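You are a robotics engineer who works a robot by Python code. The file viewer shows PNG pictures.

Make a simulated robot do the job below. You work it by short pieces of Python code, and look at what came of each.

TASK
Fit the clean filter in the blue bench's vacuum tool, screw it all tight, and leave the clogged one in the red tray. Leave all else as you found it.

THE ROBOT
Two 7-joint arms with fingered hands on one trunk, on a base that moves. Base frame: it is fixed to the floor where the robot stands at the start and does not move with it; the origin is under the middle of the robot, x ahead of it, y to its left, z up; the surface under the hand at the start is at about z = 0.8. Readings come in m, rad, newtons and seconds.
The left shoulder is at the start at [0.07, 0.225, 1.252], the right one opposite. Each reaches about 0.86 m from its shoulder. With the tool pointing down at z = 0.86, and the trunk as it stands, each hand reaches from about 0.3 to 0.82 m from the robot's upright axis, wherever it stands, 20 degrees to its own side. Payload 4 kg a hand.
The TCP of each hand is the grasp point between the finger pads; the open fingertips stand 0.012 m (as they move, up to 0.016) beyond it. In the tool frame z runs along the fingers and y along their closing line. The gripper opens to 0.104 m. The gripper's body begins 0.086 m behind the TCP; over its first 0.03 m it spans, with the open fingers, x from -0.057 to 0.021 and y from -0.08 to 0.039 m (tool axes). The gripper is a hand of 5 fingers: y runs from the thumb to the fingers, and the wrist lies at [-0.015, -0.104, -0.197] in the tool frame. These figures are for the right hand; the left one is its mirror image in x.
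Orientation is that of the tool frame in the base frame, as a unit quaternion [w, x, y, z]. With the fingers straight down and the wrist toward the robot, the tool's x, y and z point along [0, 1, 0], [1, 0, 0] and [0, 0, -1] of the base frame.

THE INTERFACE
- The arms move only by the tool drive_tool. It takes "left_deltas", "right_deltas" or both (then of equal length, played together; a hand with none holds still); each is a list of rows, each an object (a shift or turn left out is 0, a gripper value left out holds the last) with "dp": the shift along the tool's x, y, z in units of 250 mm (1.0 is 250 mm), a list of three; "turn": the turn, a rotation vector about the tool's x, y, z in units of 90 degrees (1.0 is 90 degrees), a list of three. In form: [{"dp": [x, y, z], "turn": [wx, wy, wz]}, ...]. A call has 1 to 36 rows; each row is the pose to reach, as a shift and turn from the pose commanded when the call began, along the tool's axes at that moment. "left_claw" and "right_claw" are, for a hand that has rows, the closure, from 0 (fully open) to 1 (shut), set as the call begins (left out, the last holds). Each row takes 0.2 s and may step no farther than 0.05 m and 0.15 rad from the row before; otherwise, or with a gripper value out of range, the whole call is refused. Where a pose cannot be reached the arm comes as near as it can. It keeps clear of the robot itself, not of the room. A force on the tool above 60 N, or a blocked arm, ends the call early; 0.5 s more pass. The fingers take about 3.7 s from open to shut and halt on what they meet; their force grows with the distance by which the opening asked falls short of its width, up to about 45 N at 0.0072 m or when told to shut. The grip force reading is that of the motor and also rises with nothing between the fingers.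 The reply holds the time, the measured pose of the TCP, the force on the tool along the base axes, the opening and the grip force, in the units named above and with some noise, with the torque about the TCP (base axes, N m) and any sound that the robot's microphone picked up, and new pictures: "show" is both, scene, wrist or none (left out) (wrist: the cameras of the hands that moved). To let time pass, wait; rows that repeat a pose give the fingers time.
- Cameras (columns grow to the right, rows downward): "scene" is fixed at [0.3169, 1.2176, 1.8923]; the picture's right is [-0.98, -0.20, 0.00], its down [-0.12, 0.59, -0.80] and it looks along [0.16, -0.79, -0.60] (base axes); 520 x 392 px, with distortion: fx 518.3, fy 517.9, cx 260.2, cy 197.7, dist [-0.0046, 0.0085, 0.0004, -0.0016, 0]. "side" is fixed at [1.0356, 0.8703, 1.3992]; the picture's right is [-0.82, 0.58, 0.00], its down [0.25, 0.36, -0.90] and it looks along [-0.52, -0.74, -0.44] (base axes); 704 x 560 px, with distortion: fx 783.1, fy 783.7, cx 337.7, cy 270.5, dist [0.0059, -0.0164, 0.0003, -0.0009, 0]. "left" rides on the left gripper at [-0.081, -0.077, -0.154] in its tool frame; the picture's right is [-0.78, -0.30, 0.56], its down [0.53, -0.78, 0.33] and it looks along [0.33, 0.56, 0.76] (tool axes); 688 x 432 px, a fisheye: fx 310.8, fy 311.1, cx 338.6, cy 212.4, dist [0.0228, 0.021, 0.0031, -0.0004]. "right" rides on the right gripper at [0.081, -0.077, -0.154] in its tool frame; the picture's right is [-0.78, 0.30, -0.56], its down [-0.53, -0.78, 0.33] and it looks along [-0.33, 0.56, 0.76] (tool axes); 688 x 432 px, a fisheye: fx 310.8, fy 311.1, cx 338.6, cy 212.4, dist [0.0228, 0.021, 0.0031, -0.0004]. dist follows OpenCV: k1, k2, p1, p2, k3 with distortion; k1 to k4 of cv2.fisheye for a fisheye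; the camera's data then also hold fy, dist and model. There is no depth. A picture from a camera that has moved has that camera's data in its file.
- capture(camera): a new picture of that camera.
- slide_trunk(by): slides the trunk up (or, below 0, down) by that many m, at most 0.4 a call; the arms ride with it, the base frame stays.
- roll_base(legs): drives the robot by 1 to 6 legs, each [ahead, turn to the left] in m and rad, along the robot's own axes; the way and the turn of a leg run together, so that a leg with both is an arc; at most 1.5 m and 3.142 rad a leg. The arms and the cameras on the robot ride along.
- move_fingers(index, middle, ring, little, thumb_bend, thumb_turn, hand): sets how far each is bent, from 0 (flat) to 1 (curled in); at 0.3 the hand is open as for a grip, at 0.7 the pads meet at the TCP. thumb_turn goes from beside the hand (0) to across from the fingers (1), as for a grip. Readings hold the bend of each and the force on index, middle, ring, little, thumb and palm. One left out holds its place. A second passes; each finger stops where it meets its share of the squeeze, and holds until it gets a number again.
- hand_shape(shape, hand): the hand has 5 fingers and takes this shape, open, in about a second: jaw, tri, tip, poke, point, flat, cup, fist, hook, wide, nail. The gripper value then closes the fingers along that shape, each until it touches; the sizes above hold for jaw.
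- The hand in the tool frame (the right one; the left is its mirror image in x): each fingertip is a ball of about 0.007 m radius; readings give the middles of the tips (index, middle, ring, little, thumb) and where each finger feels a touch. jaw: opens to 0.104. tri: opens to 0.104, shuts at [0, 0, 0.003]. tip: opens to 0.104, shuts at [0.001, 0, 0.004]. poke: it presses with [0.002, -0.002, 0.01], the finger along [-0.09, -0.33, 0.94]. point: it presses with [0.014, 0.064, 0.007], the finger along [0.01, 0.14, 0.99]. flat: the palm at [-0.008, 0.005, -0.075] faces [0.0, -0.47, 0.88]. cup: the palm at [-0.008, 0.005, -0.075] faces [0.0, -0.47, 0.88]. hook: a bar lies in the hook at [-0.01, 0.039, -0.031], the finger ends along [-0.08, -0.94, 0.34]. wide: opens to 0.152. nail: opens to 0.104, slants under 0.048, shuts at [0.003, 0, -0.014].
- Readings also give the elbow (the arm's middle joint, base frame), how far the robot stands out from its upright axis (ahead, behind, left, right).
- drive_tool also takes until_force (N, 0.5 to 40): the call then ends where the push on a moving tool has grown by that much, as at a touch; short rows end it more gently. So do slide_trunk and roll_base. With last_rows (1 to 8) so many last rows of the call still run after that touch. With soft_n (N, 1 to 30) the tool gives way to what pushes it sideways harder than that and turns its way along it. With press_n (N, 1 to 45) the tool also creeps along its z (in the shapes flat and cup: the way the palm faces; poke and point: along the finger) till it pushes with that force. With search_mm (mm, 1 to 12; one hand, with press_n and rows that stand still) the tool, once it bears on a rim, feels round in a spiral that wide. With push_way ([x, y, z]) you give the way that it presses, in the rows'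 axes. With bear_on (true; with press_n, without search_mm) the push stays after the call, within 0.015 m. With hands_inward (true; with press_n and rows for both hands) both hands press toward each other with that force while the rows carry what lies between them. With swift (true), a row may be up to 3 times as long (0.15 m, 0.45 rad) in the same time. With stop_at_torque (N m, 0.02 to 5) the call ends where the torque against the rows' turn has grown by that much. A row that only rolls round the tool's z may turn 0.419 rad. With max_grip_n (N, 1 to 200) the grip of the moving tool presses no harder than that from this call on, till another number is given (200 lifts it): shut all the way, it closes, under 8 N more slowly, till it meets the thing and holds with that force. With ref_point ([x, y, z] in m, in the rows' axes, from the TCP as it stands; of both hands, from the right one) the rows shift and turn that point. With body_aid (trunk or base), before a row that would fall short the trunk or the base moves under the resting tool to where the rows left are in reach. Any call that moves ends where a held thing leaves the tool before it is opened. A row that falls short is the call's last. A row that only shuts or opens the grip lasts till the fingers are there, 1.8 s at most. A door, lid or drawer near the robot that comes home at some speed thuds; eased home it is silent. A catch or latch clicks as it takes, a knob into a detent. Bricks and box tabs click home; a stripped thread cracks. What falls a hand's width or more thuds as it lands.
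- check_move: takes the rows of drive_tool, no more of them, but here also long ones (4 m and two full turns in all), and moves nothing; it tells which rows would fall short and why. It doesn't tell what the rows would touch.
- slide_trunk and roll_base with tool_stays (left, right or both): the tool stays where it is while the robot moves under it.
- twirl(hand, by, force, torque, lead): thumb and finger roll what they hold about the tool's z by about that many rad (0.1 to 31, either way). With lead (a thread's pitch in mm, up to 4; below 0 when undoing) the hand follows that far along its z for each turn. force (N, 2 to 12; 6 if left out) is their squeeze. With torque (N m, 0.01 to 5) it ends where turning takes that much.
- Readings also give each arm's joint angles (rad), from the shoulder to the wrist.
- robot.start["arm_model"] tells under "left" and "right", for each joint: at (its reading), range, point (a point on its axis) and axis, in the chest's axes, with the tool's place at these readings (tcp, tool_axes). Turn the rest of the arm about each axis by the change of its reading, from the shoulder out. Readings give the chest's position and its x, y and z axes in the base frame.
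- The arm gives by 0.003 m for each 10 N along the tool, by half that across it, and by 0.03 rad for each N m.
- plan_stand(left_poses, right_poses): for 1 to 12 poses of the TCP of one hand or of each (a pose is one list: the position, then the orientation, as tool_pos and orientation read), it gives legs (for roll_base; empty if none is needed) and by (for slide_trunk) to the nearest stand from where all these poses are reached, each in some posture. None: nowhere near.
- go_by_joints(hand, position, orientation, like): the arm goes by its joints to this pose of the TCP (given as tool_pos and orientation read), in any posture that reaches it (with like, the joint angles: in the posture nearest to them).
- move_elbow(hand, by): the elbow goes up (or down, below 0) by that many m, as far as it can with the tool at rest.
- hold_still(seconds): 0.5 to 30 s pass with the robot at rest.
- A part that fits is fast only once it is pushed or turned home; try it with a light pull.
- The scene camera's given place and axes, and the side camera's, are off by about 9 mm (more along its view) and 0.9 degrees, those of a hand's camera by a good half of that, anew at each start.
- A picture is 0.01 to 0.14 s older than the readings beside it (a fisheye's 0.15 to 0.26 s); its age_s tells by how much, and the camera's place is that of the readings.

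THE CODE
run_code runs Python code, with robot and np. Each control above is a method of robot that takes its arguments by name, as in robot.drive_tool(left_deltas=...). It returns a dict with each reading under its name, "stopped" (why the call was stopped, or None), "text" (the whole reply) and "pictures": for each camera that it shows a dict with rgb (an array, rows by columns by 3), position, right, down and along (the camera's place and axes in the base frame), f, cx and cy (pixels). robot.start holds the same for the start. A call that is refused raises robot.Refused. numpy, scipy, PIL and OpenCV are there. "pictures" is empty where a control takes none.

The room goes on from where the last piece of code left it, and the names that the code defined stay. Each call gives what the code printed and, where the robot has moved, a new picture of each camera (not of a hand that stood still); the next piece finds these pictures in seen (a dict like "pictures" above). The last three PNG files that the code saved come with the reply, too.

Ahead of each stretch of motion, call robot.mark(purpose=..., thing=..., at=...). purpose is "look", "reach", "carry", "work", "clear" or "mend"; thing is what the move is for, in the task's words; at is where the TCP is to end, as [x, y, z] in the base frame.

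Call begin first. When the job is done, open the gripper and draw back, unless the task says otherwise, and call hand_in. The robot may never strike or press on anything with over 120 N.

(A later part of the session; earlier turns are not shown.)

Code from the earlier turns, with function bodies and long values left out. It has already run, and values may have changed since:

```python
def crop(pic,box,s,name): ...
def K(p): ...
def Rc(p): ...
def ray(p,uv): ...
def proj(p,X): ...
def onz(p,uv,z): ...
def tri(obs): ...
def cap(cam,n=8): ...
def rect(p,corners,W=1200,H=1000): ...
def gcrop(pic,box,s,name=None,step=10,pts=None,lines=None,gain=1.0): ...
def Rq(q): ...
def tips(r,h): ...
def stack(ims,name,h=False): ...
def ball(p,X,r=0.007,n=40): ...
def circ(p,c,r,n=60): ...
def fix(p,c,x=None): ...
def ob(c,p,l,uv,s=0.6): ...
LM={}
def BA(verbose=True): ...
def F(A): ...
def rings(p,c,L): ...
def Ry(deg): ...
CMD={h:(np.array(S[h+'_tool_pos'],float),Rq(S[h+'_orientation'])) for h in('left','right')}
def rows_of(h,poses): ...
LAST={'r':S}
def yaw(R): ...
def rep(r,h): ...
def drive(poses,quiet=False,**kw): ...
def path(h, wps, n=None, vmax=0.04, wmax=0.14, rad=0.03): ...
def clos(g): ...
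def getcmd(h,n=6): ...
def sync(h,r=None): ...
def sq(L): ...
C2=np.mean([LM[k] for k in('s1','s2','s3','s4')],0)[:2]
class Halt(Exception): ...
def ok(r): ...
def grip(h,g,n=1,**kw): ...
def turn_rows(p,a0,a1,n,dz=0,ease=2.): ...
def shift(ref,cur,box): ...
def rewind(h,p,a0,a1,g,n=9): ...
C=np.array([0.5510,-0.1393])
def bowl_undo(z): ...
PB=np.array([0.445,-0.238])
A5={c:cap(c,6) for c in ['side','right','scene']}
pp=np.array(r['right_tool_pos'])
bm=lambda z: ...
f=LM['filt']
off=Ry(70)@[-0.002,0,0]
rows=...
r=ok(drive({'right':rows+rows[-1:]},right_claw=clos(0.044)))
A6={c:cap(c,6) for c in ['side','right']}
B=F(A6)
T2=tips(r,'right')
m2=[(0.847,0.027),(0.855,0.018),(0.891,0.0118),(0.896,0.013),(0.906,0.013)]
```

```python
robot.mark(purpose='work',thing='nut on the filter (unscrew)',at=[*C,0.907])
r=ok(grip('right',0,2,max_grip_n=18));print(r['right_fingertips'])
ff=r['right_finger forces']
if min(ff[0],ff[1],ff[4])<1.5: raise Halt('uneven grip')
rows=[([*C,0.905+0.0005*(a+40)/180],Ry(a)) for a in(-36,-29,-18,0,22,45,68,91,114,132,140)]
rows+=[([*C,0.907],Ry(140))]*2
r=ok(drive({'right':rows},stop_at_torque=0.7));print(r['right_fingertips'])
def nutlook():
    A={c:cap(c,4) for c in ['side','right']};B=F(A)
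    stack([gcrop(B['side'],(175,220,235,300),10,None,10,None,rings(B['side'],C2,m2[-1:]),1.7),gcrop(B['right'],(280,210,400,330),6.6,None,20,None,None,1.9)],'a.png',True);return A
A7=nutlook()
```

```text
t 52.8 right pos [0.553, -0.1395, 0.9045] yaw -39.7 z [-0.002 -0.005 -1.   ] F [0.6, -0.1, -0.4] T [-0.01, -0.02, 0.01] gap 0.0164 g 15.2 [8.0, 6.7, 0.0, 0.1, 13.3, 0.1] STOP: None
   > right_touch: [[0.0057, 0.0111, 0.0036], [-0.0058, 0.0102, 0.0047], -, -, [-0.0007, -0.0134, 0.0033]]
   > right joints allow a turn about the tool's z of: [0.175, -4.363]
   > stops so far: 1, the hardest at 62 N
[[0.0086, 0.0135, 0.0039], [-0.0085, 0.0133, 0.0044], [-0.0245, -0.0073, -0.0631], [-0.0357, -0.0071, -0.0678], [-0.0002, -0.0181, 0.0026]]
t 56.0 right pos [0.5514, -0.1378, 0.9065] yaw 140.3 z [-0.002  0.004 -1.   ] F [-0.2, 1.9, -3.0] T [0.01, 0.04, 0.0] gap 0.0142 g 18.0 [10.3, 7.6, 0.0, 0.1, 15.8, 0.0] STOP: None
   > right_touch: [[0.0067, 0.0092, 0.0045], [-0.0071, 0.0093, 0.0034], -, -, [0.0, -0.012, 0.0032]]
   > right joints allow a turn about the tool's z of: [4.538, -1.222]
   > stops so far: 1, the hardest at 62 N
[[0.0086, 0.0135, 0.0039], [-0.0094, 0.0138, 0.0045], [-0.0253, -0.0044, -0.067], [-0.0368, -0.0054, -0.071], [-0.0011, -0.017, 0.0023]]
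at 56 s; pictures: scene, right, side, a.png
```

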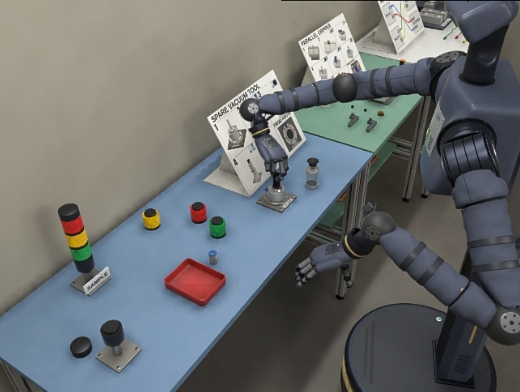

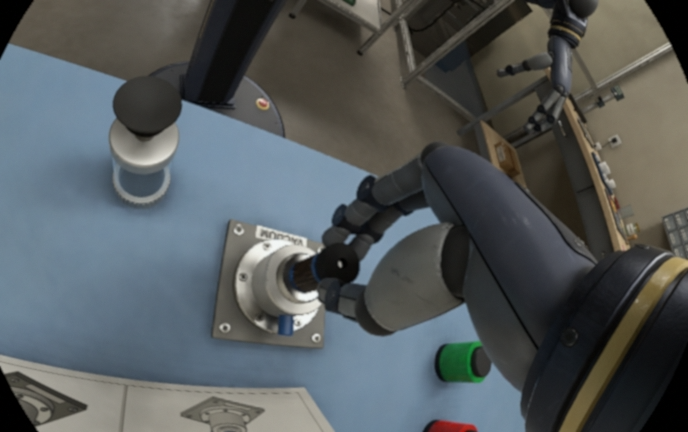

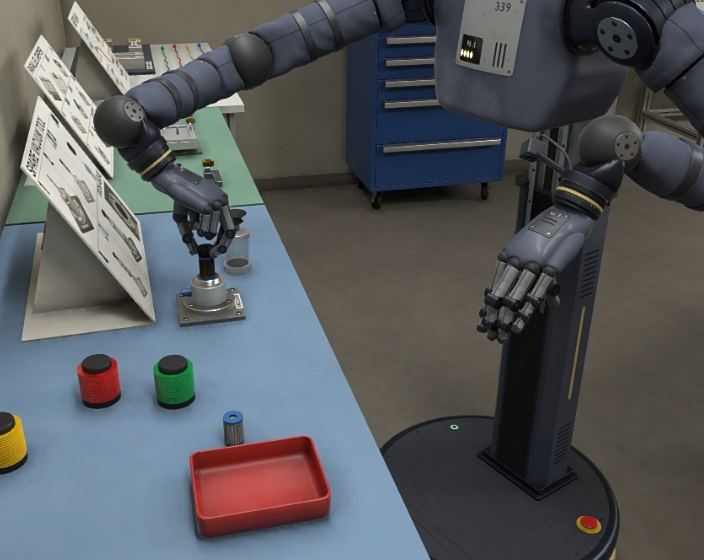

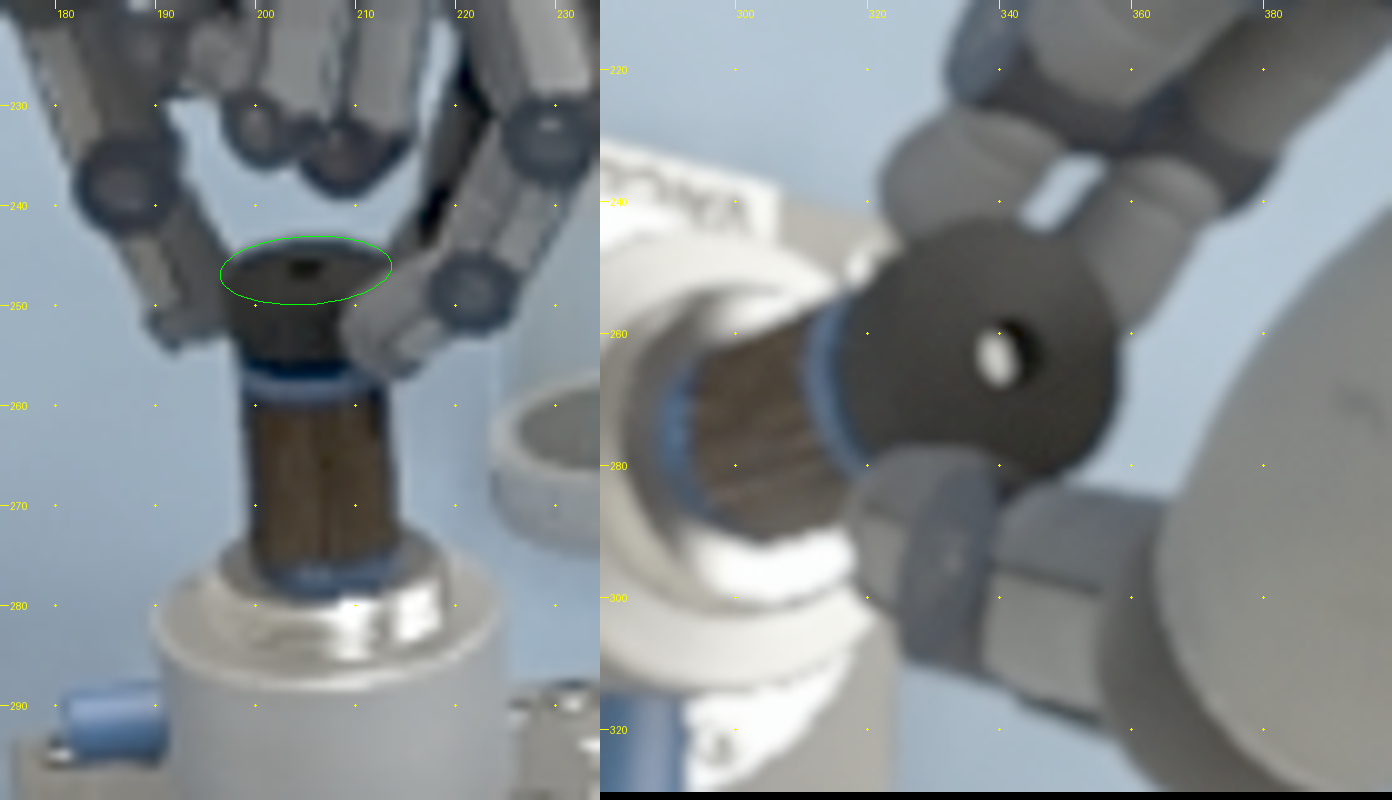

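```python
def nut_undo(z):
    rewind('right',[*C,z],140,-40,0.036)
    ok(grip('right',0,1,max_grip_n=12))
    rows=turn_rows([*C,z],-40,140,9,dz=0.0005);rows+= [(rows[-1][0]+[0,0,0.002],rows[-1][1])]*2
    r=ok(drive({'right':rows},stop_at_torque=0.5));return r
zn=0.9055;ns=1
for i in range(2):
    r=nut_undo(zn);zn+=0.0005;ns+=1
    A7=nutlook();print('strokes',ns,shift(A5['side'],A7['side'],(199,242,211,250)))
    if r['right_force'][2]>-2: break
```

```text
t 59.3 right pos [0.5522, -0.1385, 0.9046] yaw -40.0 z [ 0.006  0.001 -1.   ] F [-0.1, 0.1, -0.6] T [-0.01, 0.02, -0.01] gap 0.0364 g 0.1 [0.0, 0.0, 0.1, 0.0, 0.0, 0.0] STOP: None
   > right joints allow a turn about the tool's z of: [1.396, -4.363]
   > stops so far: 1, the hardest at 62 N
t 60.8 right pos [0.5501, -0.1385, 0.9055] yaw -39.7 z [ 0.002  0.001 -1.   ] F [-0.9, 1.0, -0.9] T [0.01, 0.01, 0.02] gap 0.0201 g 12.2 [5.4, 4.8, 0.0, 0.0, 10.2, 0.1] STOP: None
   > right_touch: [[0.0062, 0.0123, 0.0031], [-0.0071, 0.0103, 0.0031], -, -, [-0.0008, -0.0115, 0.002]]
   > right joints allow a turn about the tool's z of: [1.396, -4.363]
   > stops so far: 1, the hardest at 62 N
t 63.5 right pos [0.5512, -0.1398, 0.9074] yaw 140.1 z [ 0.003 -0.001 -1.   ] F [2.2, 0.0, -1.3] T [0.0, -0.04, -0.06] gap 0.019 g 12.3 [3.7, 5.7, 0.0, 0.0, 9.9, 0.0] STOP: None
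   > right_touch: [[0.0053, 0.0113, 0.0031], [-0.0073, 0.0109, 0.0039], -, -, [-0.0008, -0.0115, 0.0034]]
   > right joints allow a turn about the tool's z of: [4.538, -1.222]
   > stops so far: 1, the hardest at 62 N
strokes 2 (-0.2, -0.5, 0.98)
at 64 s; pictures: scene, right, side, a.png
```

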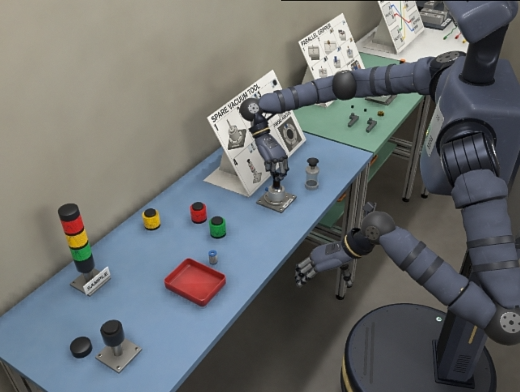

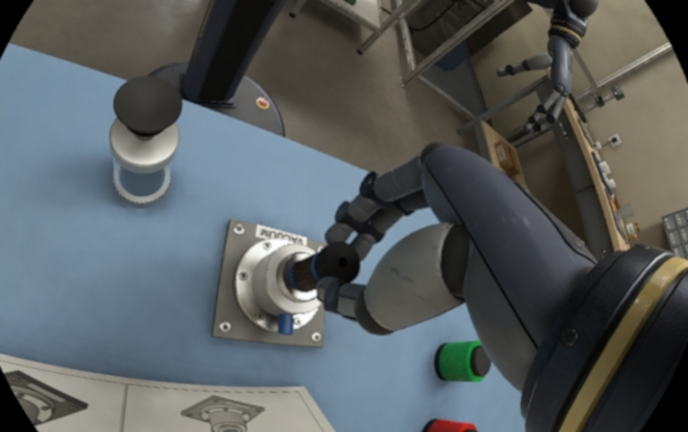

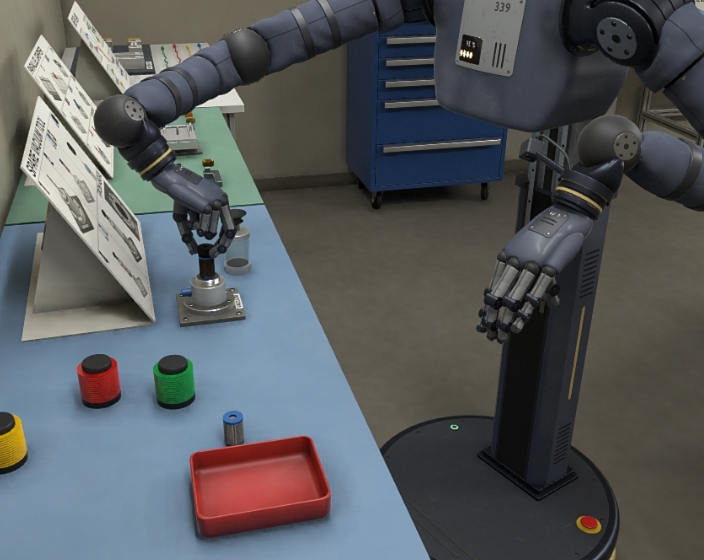

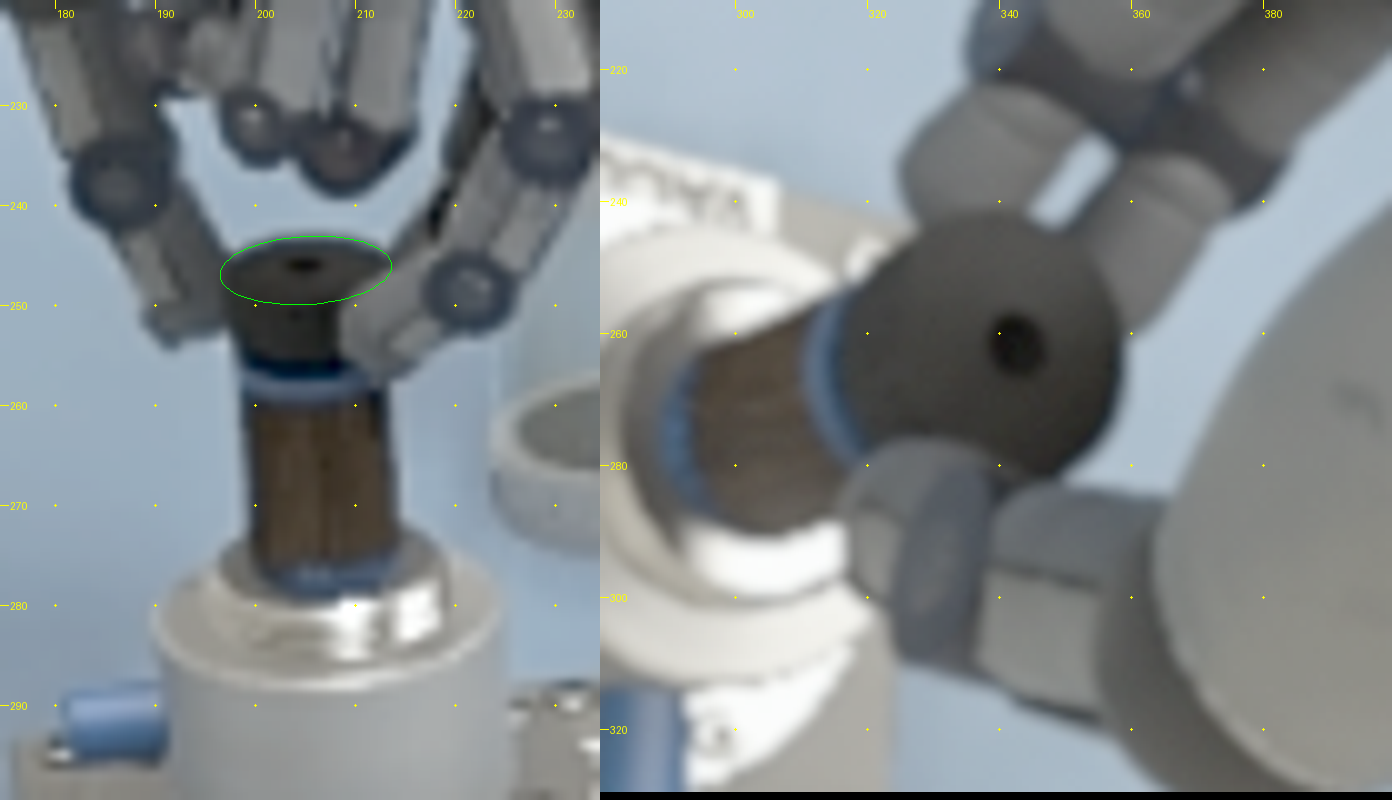

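```python
def nut_undo(z):
    rewind('right',[*C,z],140,-40,0.036)
    ok(grip('right',0,1,max_grip_n=12))
    rows=turn_rows([*C,z],-40,140,9,dz=0.001);rows+= [(rows[-1][0]+[0,0,0.0025],rows[-1][1])]*2
    r=ok(drive({'right':rows},stop_at_torque=0.5));return r
prev=-0.5
for i in range(3):
    r=nut_undo(zn-0.0005);zn+=0.0005;ns+=1
    A7=nutlook();sh=shift(A5['side'],A7['side'],(199,242,211,250));print('strokes',ns,sh)
    if r['right_force'][2]>-1.3 or sh[1]<prev-0.65: break
    prev=sh[1]
```

```text
t 67.0 right pos [0.5518, -0.1378, 0.9058] yaw -39.9 z [ 0.004  0.002 -1.   ] F [-0.5, -0.3, 0.5] T [-0.01, 0.01, -0.02] gap 0.0367 g 0.0 [0.1, 0.1, 0.0, 0.0, 0.0, 0.1] STOP: None
   > right joints allow a turn about the tool's z of: [1.396, -4.363]
   > stops so far: 1, the hardest at 62 N
t 68.7 right pos [0.5515, -0.1376, 0.9055] yaw -39.7 z [ 0.  0. -1.] F [0.0, -0.3, 0.1] T [-0.01, -0.01, 0.03] gap 0.0187 g 8.3 [3.2, 4.0, 0.1, 0.0, 7.6, 0.0] STOP: None
   > right_touch: [[0.0061, 0.0122, 0.0032], [-0.0065, 0.0104, 0.0041], -, -, [-0.0002, -0.0118, 0.0035]]
   > right joints allow a turn about the tool's z of: [1.396, -4.363]
   > stops so far: 1, the hardest at 62 N
t 71.2 right pos [0.551, -0.1392, 0.9056] yaw 140.3 z [ 0.  0. -1.] F [2.2, 1.3, -4.0] T [0.01, 0.01, -0.04] gap 0.0176 g 12.0 [3.9, 7.0, 0.1, 0.0, 11.3, 0.1] STOP: None
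   > right_touch: [[0.0061, 0.011, 0.0042], [-0.0076, 0.0103, 0.0042], -, -, [-0.0017, -0.0113, 0.0029]]
   > right joints allow a turn about the tool's z of: [4.538, -1.222]
   > stops so far: 1, the hardest at 62 N
strokes 3 (-0.1, -0.9, 0.98)
t 75.3 right pos [0.5498, -0.1394, 0.9052] yaw -39.9 z [ 0.002  0.001 -1.   ] F [-0.4, 0.9, -0.4] T [0.02, -0.02, 0.0] gap 0.0344 g 0.0 [0.0, 0.0, 0.0, 0.0, 0.1, 0.0] STOP: None
   > right joints allow a turn about the tool's z of: [1.396, -4.363]
   > stops so far: 1, the hardest at 62 N
t 76.8 right pos [0.5497, -0.1394, 0.9047] yaw -39.9 z [-0.004 -0.002 -1.   ] F [-0.1, 0.3, 1.0] T [0.02, 0.01, -0.02] gap 0.0177 g 12.0 [5.0, 6.4, 0.0, 0.0, 11.4, 0.0] STOP: None
   > right_touch: [[0.0068, 0.0121, 0.0028], [-0.0056, 0.0112, 0.004], -, -, [-0.0002, -0.0121, 0.003]]
   > right joints allow a turn about the tool's z of: [1.396, -4.363]
   > stops so far: 1, the hardest at 62 N
t 79.6 right pos [0.5523, -0.1394, 0.9066] yaw 140.2 z [-0.001  0.002 -1.   ] F [2.0, 0.1, -5.1] T [0.06, -0.03, -0.02] gap 0.0167 g 12.0 [4.2, 6.0, 0.0, 0.0, 11.0, 0.0] STOP: None
   > right_touch: [[0.0074, 0.0112, 0.003], [-0.0073, 0.0101, 0.0039], -, -, [0.0001, -0.0123, 0.0026]]
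   > right joints allow a turn about the tool's z of: [4.538, -1.222]
   > stops so far: 1, the hardest at 62 N
strokes 4 (-0.3, -1.1, 0.98)
t 84.0 right pos [0.5502, -0.14, 0.9069] yaw -39.8 z [ 0.005  0.003 -1.   ] F [1.1, -0.6, -0.4] T [-0.01, 0.02, 0.05] gap 0.0347 g 0.2 [0.0, 0.0, 0.1, 0.0, 0.1, 0.0] STOP: None
   > right joints allow a turn about the tool's z of: [1.396, -4.363]
   > stops so far: 1, the hardest at 62 N
t 85.5 right pos [0.5505, -0.1402, 0.9067] yaw -39.7 z [ 0.001 -0.002 -1.   ] F [1.2, -0.3, 0.4] T [-0.04, -0.03, 0.03] gap 0.0141 g 7.9 [5.8, 4.2, 0.1, 0.1, 8.4, 0.1] STOP: None
   > right_touch: [[0.0074, 0.0112, 0.0053], [-0.0064, 0.0095, 0.0034], -, -, [0.0002, -0.0133, 0.0027]]
   > right joints allow a turn about the tool's z of: [1.396, -4.363]
   > stops so far: 1, the hardest at 62 N
t 88.2 right pos [0.551, -0.1387, 0.9085] yaw 140.3 z [ 0.001  0.003 -1.   ] F [-0.2, 3.0, -4.4] T [0.03, 0.0, -0.07] gap 0.0151 g 12.0 [6.1, 5.6, 0.0, 0.1, 10.9, 0.0] STOP: None
   > right_touch: [[0.0076, 0.0101, 0.0042], [-0.0071, 0.0102, 0.0035], -, -, [0.0002, -0.0132, 0.0033]]
   > right joints allow a turn about the tool's z of: [4.538, -1.222]
   > stops so far: 1, the hardest at 62 N
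strokes 5 (-0.3, -1.4, 0.98)
at 88 s; pictures: scene, right, side, a.png
```

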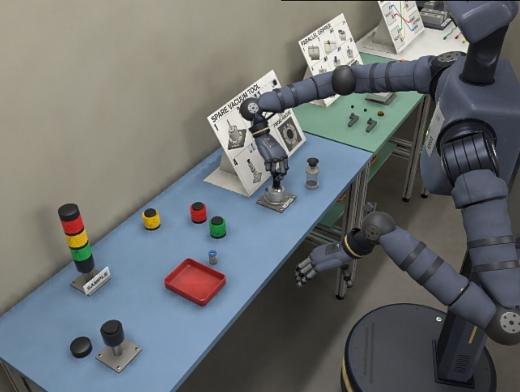

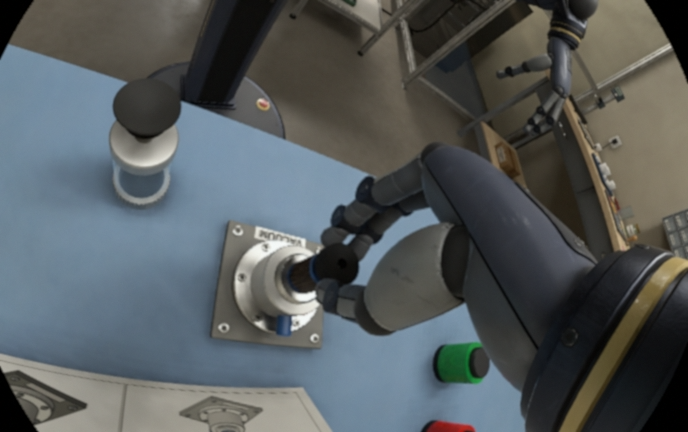

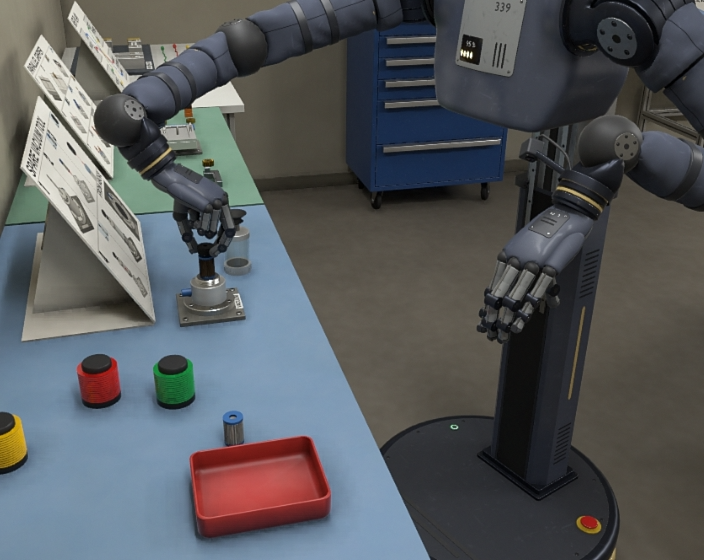

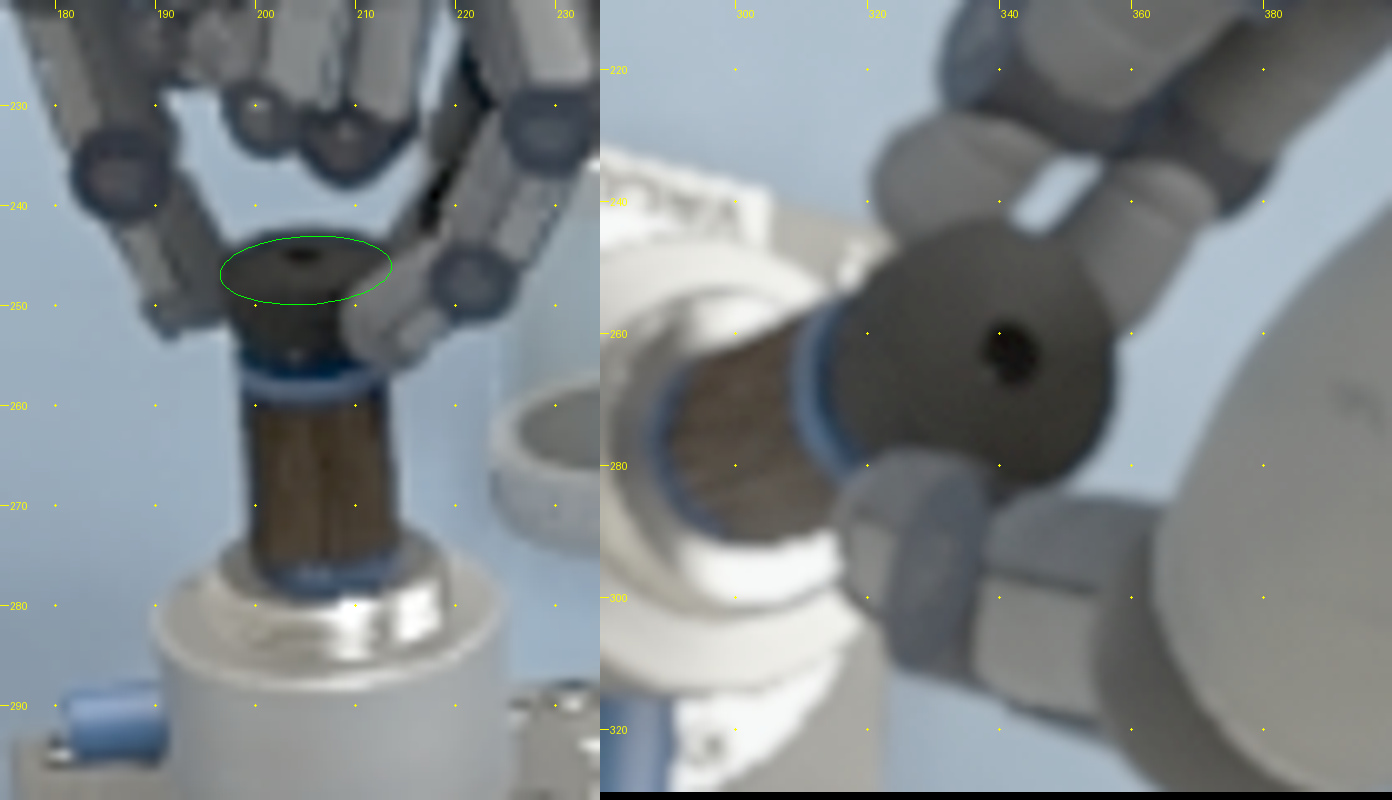

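```python
for i in range(3):
    r=nut_undo(zn-0.0005);zn+=0.0005;ns+=1
    A7=nutlook();sh=shift(A5['side'],A7['side'],(199,242,211,250));print('strokes',ns,sh)
    if r['right_force'][2]>-1.8 or sh[1]<prev-0.65: break
    prev=sh[1]
```

```text
t 92.9 right pos [0.5517, -0.139, 0.9078] yaw -39.8 z [ 0.007  0.003 -1.   ] F [0.1, 0.1, 0.0] T [-0.05, 0.01, 0.02] gap 0.0354 g 0.1 [0.0, 0.0, 0.0, 0.1, 0.0, 0.0] STOP: None
   > right joints allow a turn about the tool's z of: [1.396, -4.363]
   > stops so far: 1, the hardest at 62 N
t 94.4 right pos [0.5519, -0.139, 0.9075] yaw -39.7 z [ 0.004 -0.003 -1.   ] F [1.1, -0.1, 0.2] T [0.0, -0.03, -0.03] gap 0.0154 g 9.2 [5.8, 3.3, 0.0, 0.0, 8.7, 0.0] STOP: None
   > right_touch: [[0.0069, 0.0101, 0.0046], [-0.0066, 0.01, 0.0039], -, -, [-0.0006, -0.0123, 0.0029]]
   > right joints allow a turn about the tool's z of: [1.396, -4.363]
   > stops so far: 1, the hardest at 62 N
t 97.1 right pos [0.5513, -0.1381, 0.9088] yaw 140.1 z [ 0.  0. -1.] F [-0.4, 1.0, -3.7] T [0.03, 0.0, -0.01] gap 0.014 g 11.5 [7.7, 5.4, 0.1, 0.0, 11.1, 0.1] STOP: None
   > right_touch: [[0.0063, 0.01, 0.0055], [-0.0059, 0.011, 0.0048], -, -, [0.0001, -0.0117, 0.0027]]
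   > right joints allow a turn about the tool's z of: [4.538, -1.222]
   > stops so far: 1, the hardest at 62 N
strokes 6 (-0.3, -1.7, 0.98)
t 100.6 right pos [0.5522, -0.1397, 0.9084] yaw -39.9 z [ 0.006  0.001 -1.   ] F [-0.5, -0.1, -0.2] T [0.01, 0.02, 0.01] gap 0.0368 g 0.1 [0.0, 0.0, 0.0, 0.0, 0.1, 0.0] STOP: None
   > right joints allow a turn about the tool's z of: [1.396, -4.363]
   > stops so far: 1, the hardest at 62 N
t 102.3 right pos [0.5519, -0.1399, 0.9079] yaw -39.8 z [ 0.003 -0.005 -1.   ] F [0.8, -0.8, 0.5] T [0.0, 0.01, -0.01] gap 0.0173 g 9.5 [4.6, 3.5, 0.0, 0.1, 7.4, 0.0] STOP: None
   > right_touch: [[0.0072, 0.0108, 0.0041], [-0.0065, 0.0103, 0.0034], -, -, [0.0001, -0.0131, 0.003]]
   > right joints allow a turn about the tool's z of: [1.396, -4.363]
   > stops so far: 1, the hardest at 62 N
t 105.1 right pos [0.5515, -0.1399, 0.9098] yaw 140.2 z [ 0.004  0.002 -1.   ] F [0.8, 3.7, -1.5] T [0.05, -0.03, -0.02] gap 0.0164 g 12.0 [5.9, 5.5, 0.0, 0.0, 10.8, 0.0] STOP: None
   > right_touch: [[0.0065, 0.0096, 0.0044], [-0.0072, 0.0093, 0.0039], -, -, [0.0008, -0.0136, 0.0029]]
   > right joints allow a turn about the tool's z of: [4.538, -1.222]
   > stops so far: 1, the hardest at 62 N
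strokes 7 (-0.5, -4.0, 0.97)
at 105 s; pictures: scene, right, side, a.png
```

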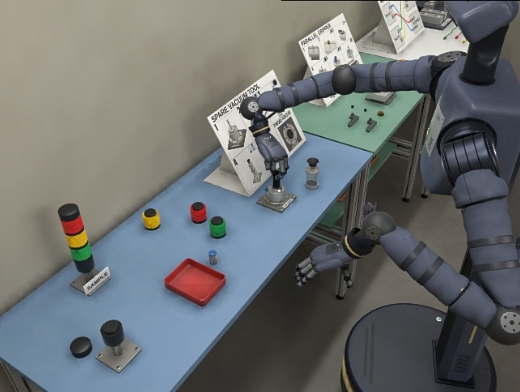

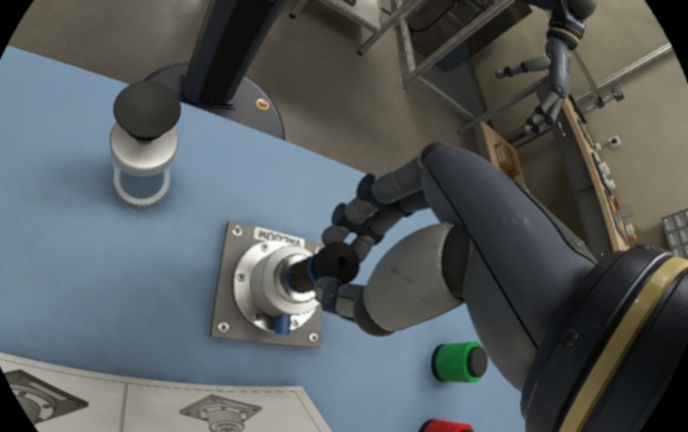

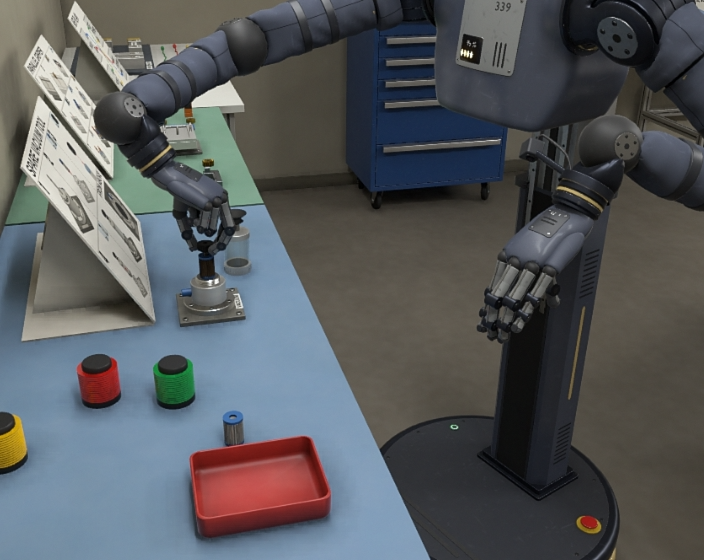

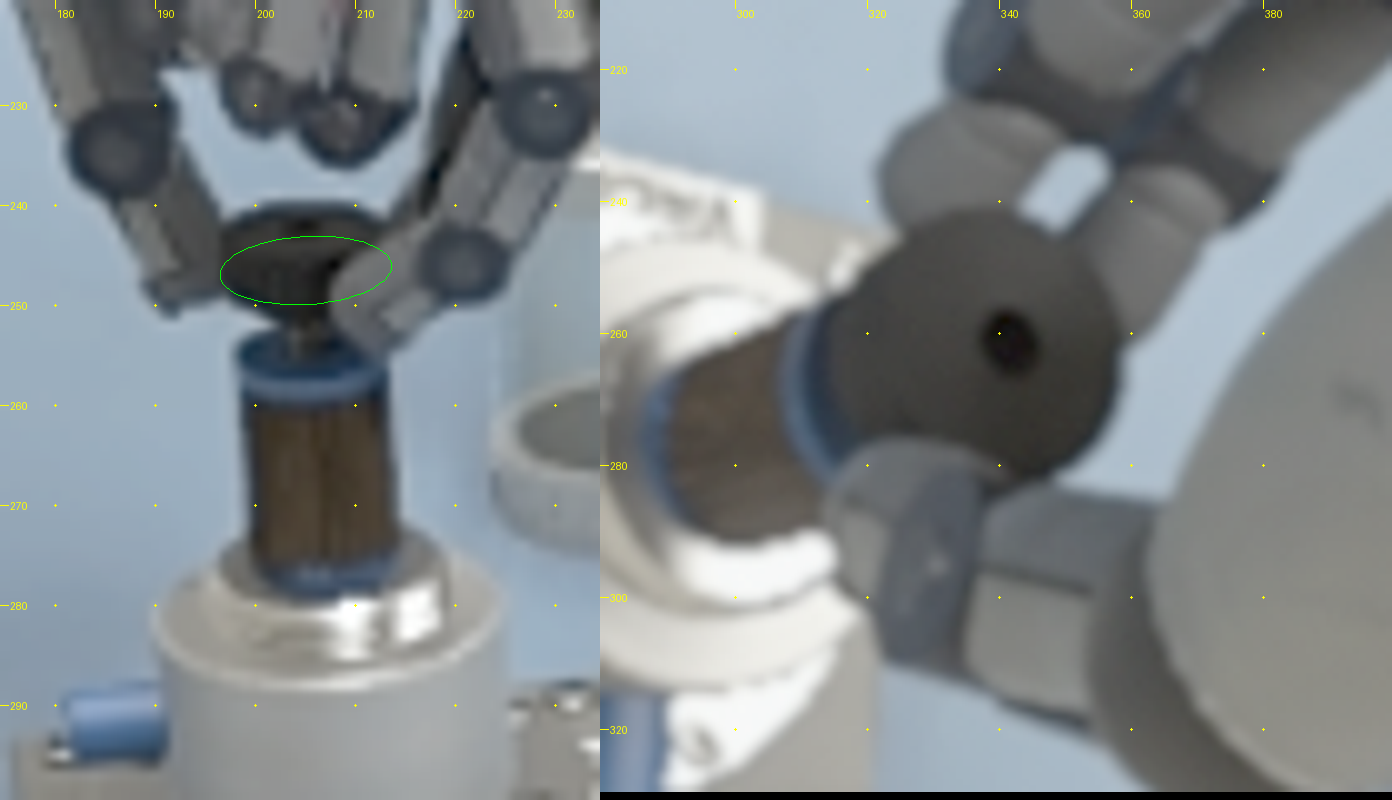

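```python
NUTREF=A7;NUTREF_r=r
W=np.array([0.475,-0.32,0.965])
robot.mark(purpose='carry',thing='nut (lift off the rod)',at=[*C,0.93])
r=ok(drive({'right':[([C[0],C[1]+0.0005,z],Ry(140)) for z in(0.914,0.918,0.923,0.928)]},until_force=6))
A8={c:cap(c,6) for c in ['side','right']};r8=r
robot.mark(purpose='reach',thing='clogged filter',at=[*C,0.884])
r=ok(robot.hand_shape(shape='tri',hand='left'));LAST['r']=r;sync('left')
n=22
rr=path('right',[([*C,0.965],Ry(140)),(W,Ry(130))],n=13,rad=0.03);rr+=rr[-1:]*(n-13+1)
ll=path('left',[([0.40,0.20,0.965],Ry(-10)),([*C,0.96],Ry(-40)),([*C,0.915],Ry(-40))],n=n,vmax=0.03,rad=0.05);ll+=ll[-1:]
t=robot.check_move(left_deltas=rows_of('left',ll),right_deltas=rows_of('right',rr))['text'];print(t)
if not t.startswith('every row'): raise Halt(t)
r=ok(drive({'left':ll,'right':rr},left_claw=clos(0.042)))
A9={c:cap(c,6) for c in ['side','left','scene']};B=F(A9);T2=tips(r,'left');r9=r
m3=[(0.847,0.027),(0.855,0.018),(0.891,0.0118)]
gcrop(B['side'],(165,190,285,330),8,'a.png',10,None,rings(B['side'],C2,m3)+[ball(B['side'],t) for t in T2],1.5)
gcrop(B['left'],(260,180,500,370),5,'b.png',20,proj(B['left'],[LM[k] for k in('s1','s2','s3','s4')]),rings(B['left'],C2,m3)+[ball(B['left'],t) for t in T2],1.3)
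stack([gcrop(A8['side'],(175,210,235,290),10,None,10,None,None,1.7),gcrop(A8['right'],(270,210,390,330),6.6,None,20,None,None,1.9)],'c.png',True)
```

```text
t 106.3 right pos [0.5494, -0.1394, 0.9284] yaw 140.1 z [ 0.002  0.001 -1.   ] F [-0.2, 0.6, -0.3] T [0.0, -0.02, 0.04] gap 0.0175 g 11.9 [7.3, 5.4, 0.0, 0.1, 11.9, 0.0] STOP: None
   > right_touch: [[0.0057, 0.0105, 0.0035], [-0.0066, 0.0085, 0.0034], -, -, [0.0011, -0.0129, 0.0033]]
   > right joints allow a turn about the tool's z of: [4.538, -1.222]
   > stops so far: 1, the hardest at 62 N
left hand would fall short: row 3 (row 3: joint 4 at its end (1 is at the shoulder); short by 0.027 m and 0.035 rad; another posture of the arm reaches the last pose; with body_aid the robot looks for a place from which the rows are in reach)
left fingertips at the last pose, as now bent (base frame): [[0.59, -0.183, 0.912], [0.602, -0.17, 0.911], [0.561, -0.115, 0.966], [0.568, -0.105, 0.972], [0.506, -0.101, 0.913]]
right fingertips at the last pose, as now bent (base frame): [[0.459, -0.314, 0.961], [0.473, -0.304, 0.961], [0.497, -0.307, 1.031], [0.507, -0.3, 1.036], [0.487, -0.334, 0.962]]
Traceback (most recent call last):
  File "code28", line 13, in <module>
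    if not t.startswith('every row'): raise Halt(t)
                                      ^^^^^^^^^^^^^
Halt: left hand would fall short: row 3 (row 3: joint 4 at its end (1 is at the shoulder); short by 0.027 m and 0.035 rad; another posture of the arm reaches the last pose; with body_aid the robot looks for a place from which the rows are in reach)
left fingertips at the last pose, as now bent (base frame): [[0.59, -0.183, 0.912], [0.602, -0.17, 0.911], [0.561, -0.115, 0.966], [0.568, -0.105, 0.972], [0.506, -0.101, 0.913]]
right fingertips at the last pose, as now bent (base frame): [[0.459, -0.314, 0.961], [0.473, -0.304, 0.961], [0.497, -0.307, 1.031], [0.507, -0.3, 1.036], [0.487, -0.334, 0.962]]
at 107 s; pictures: scene, right, side
```

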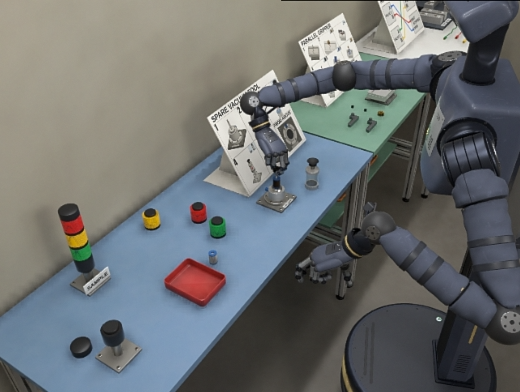

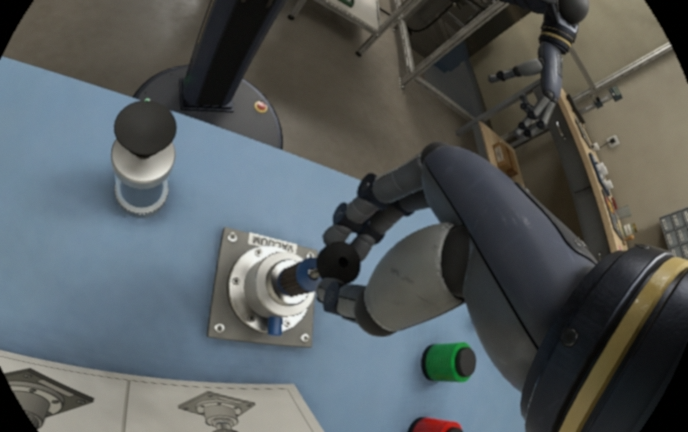

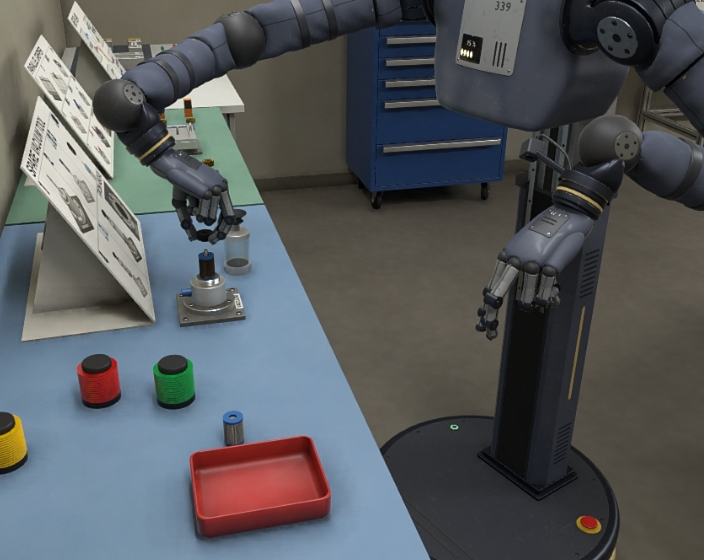

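```python
ll=path('left',[([0.47,0.20,0.96],Ry(-10)),([*C,0.96],Ry(-40)),([*C,0.915],Ry(-40))],n=n,vmax=0.03,rad=0.05);ll+=ll[-1:]
t=robot.check_move(left_deltas=rows_of('left',ll),right_deltas=rows_of('right',rr))['text'];print(t[:200])
if not t.startswith('every row'): raise Halt(t)
print('min tcp distance',min(np.linalg.norm(a[0]-b[0]) for a,b in zip(ll,rr)))
r=ok(drive({'left':ll,'right':rr},left_claw=clos(0.042)))
A9={c:cap(c,6) for c in ['side','left','scene']};B=F(A9);T2=tips(r,'left');r9=r
m3=[(0.847,0.027),(0.855,0.018),(0.891,0.0118)]
gcrop(B['side'],(165,190,285,330),8,'a.png',10,None,rings(B['side'],C2,m3)+[ball(B['side'],t) for t in T2],1.5)
gcrop(B['left'],(260,180,500,370),5,'b.png',20,proj(B['left'],[LM[k] for k in('s1','s2','s3','s4')]),rings(B['left'],C2,m3)+[ball(B['left'],t) for t in T2],1.3)
stack([gcrop(A8['side'],(175,210,235,290),10,None,10,None,None,1.7),gcrop(A8['right'],(270,210,390,330),6.6,None,20,None,None,1.9)],'c.png',True)
```

```text
every row is in reach
left fingertips at the last pose, as now bent (base frame): [[0.59, -0.183, 0.912], [0.602, -0.17, 0.911], [0.561, -0.115, 0.966], [0.568, -0.105, 0.972], [0.506, -0.101, 0.913]]
min tcp distance 0.197754002996492
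t 112.0 left pos [0.5509, -0.1398, 0.9163] yaw -39.9 z [ 0.004  0.002 -1.   ] F [0.0, 0.5, 0.1] T [0.01, -0.02, -0.02] gap 0.0416 g 0.1 [0.0, 0.0, 0.1, 0.1, 0.1, 0.0] STOP: None
   > right_touch: [[0.0069, 0.0113, 0.0041], [-0.008, 0.0101, 0.0034], -, -, [-0.0001, -0.0128, 0.0032]]
   > left joints allow a turn about the tool's z of: [1.396, -0.873]
   > right joints allow a turn about the tool's z of: [4.363, -1.396]
   > stops so far: 1, the hardest at 62 N
t 112.0 right pos [0.4759, -0.3194, 0.9641] yaw 129.9 z [-0.001  0.002 -1.   ] F [-0.4, 0.4, 0.1] T [0.01, 0.0, 0.03] gap 0.0167 g 11.4 [6.4, 4.9, 0.1, 0.1, 10.8, 0.0] STOP: None
   > right_touch: [[0.0069, 0.0113, 0.0041], [-0.008, 0.0101, 0.0034], -, -, [-0.0001, -0.0128, 0.0032]]
   > left joints allow a turn about the tool's z of: [1.396, -0.873]
   > right joints allow a turn about the tool's z of: [4.363, -1.396]
   > stops so far: 1, the hardest at 62 N
at 112 s; pictures: scene, right, left, side, a.png, b.png, c.png
```

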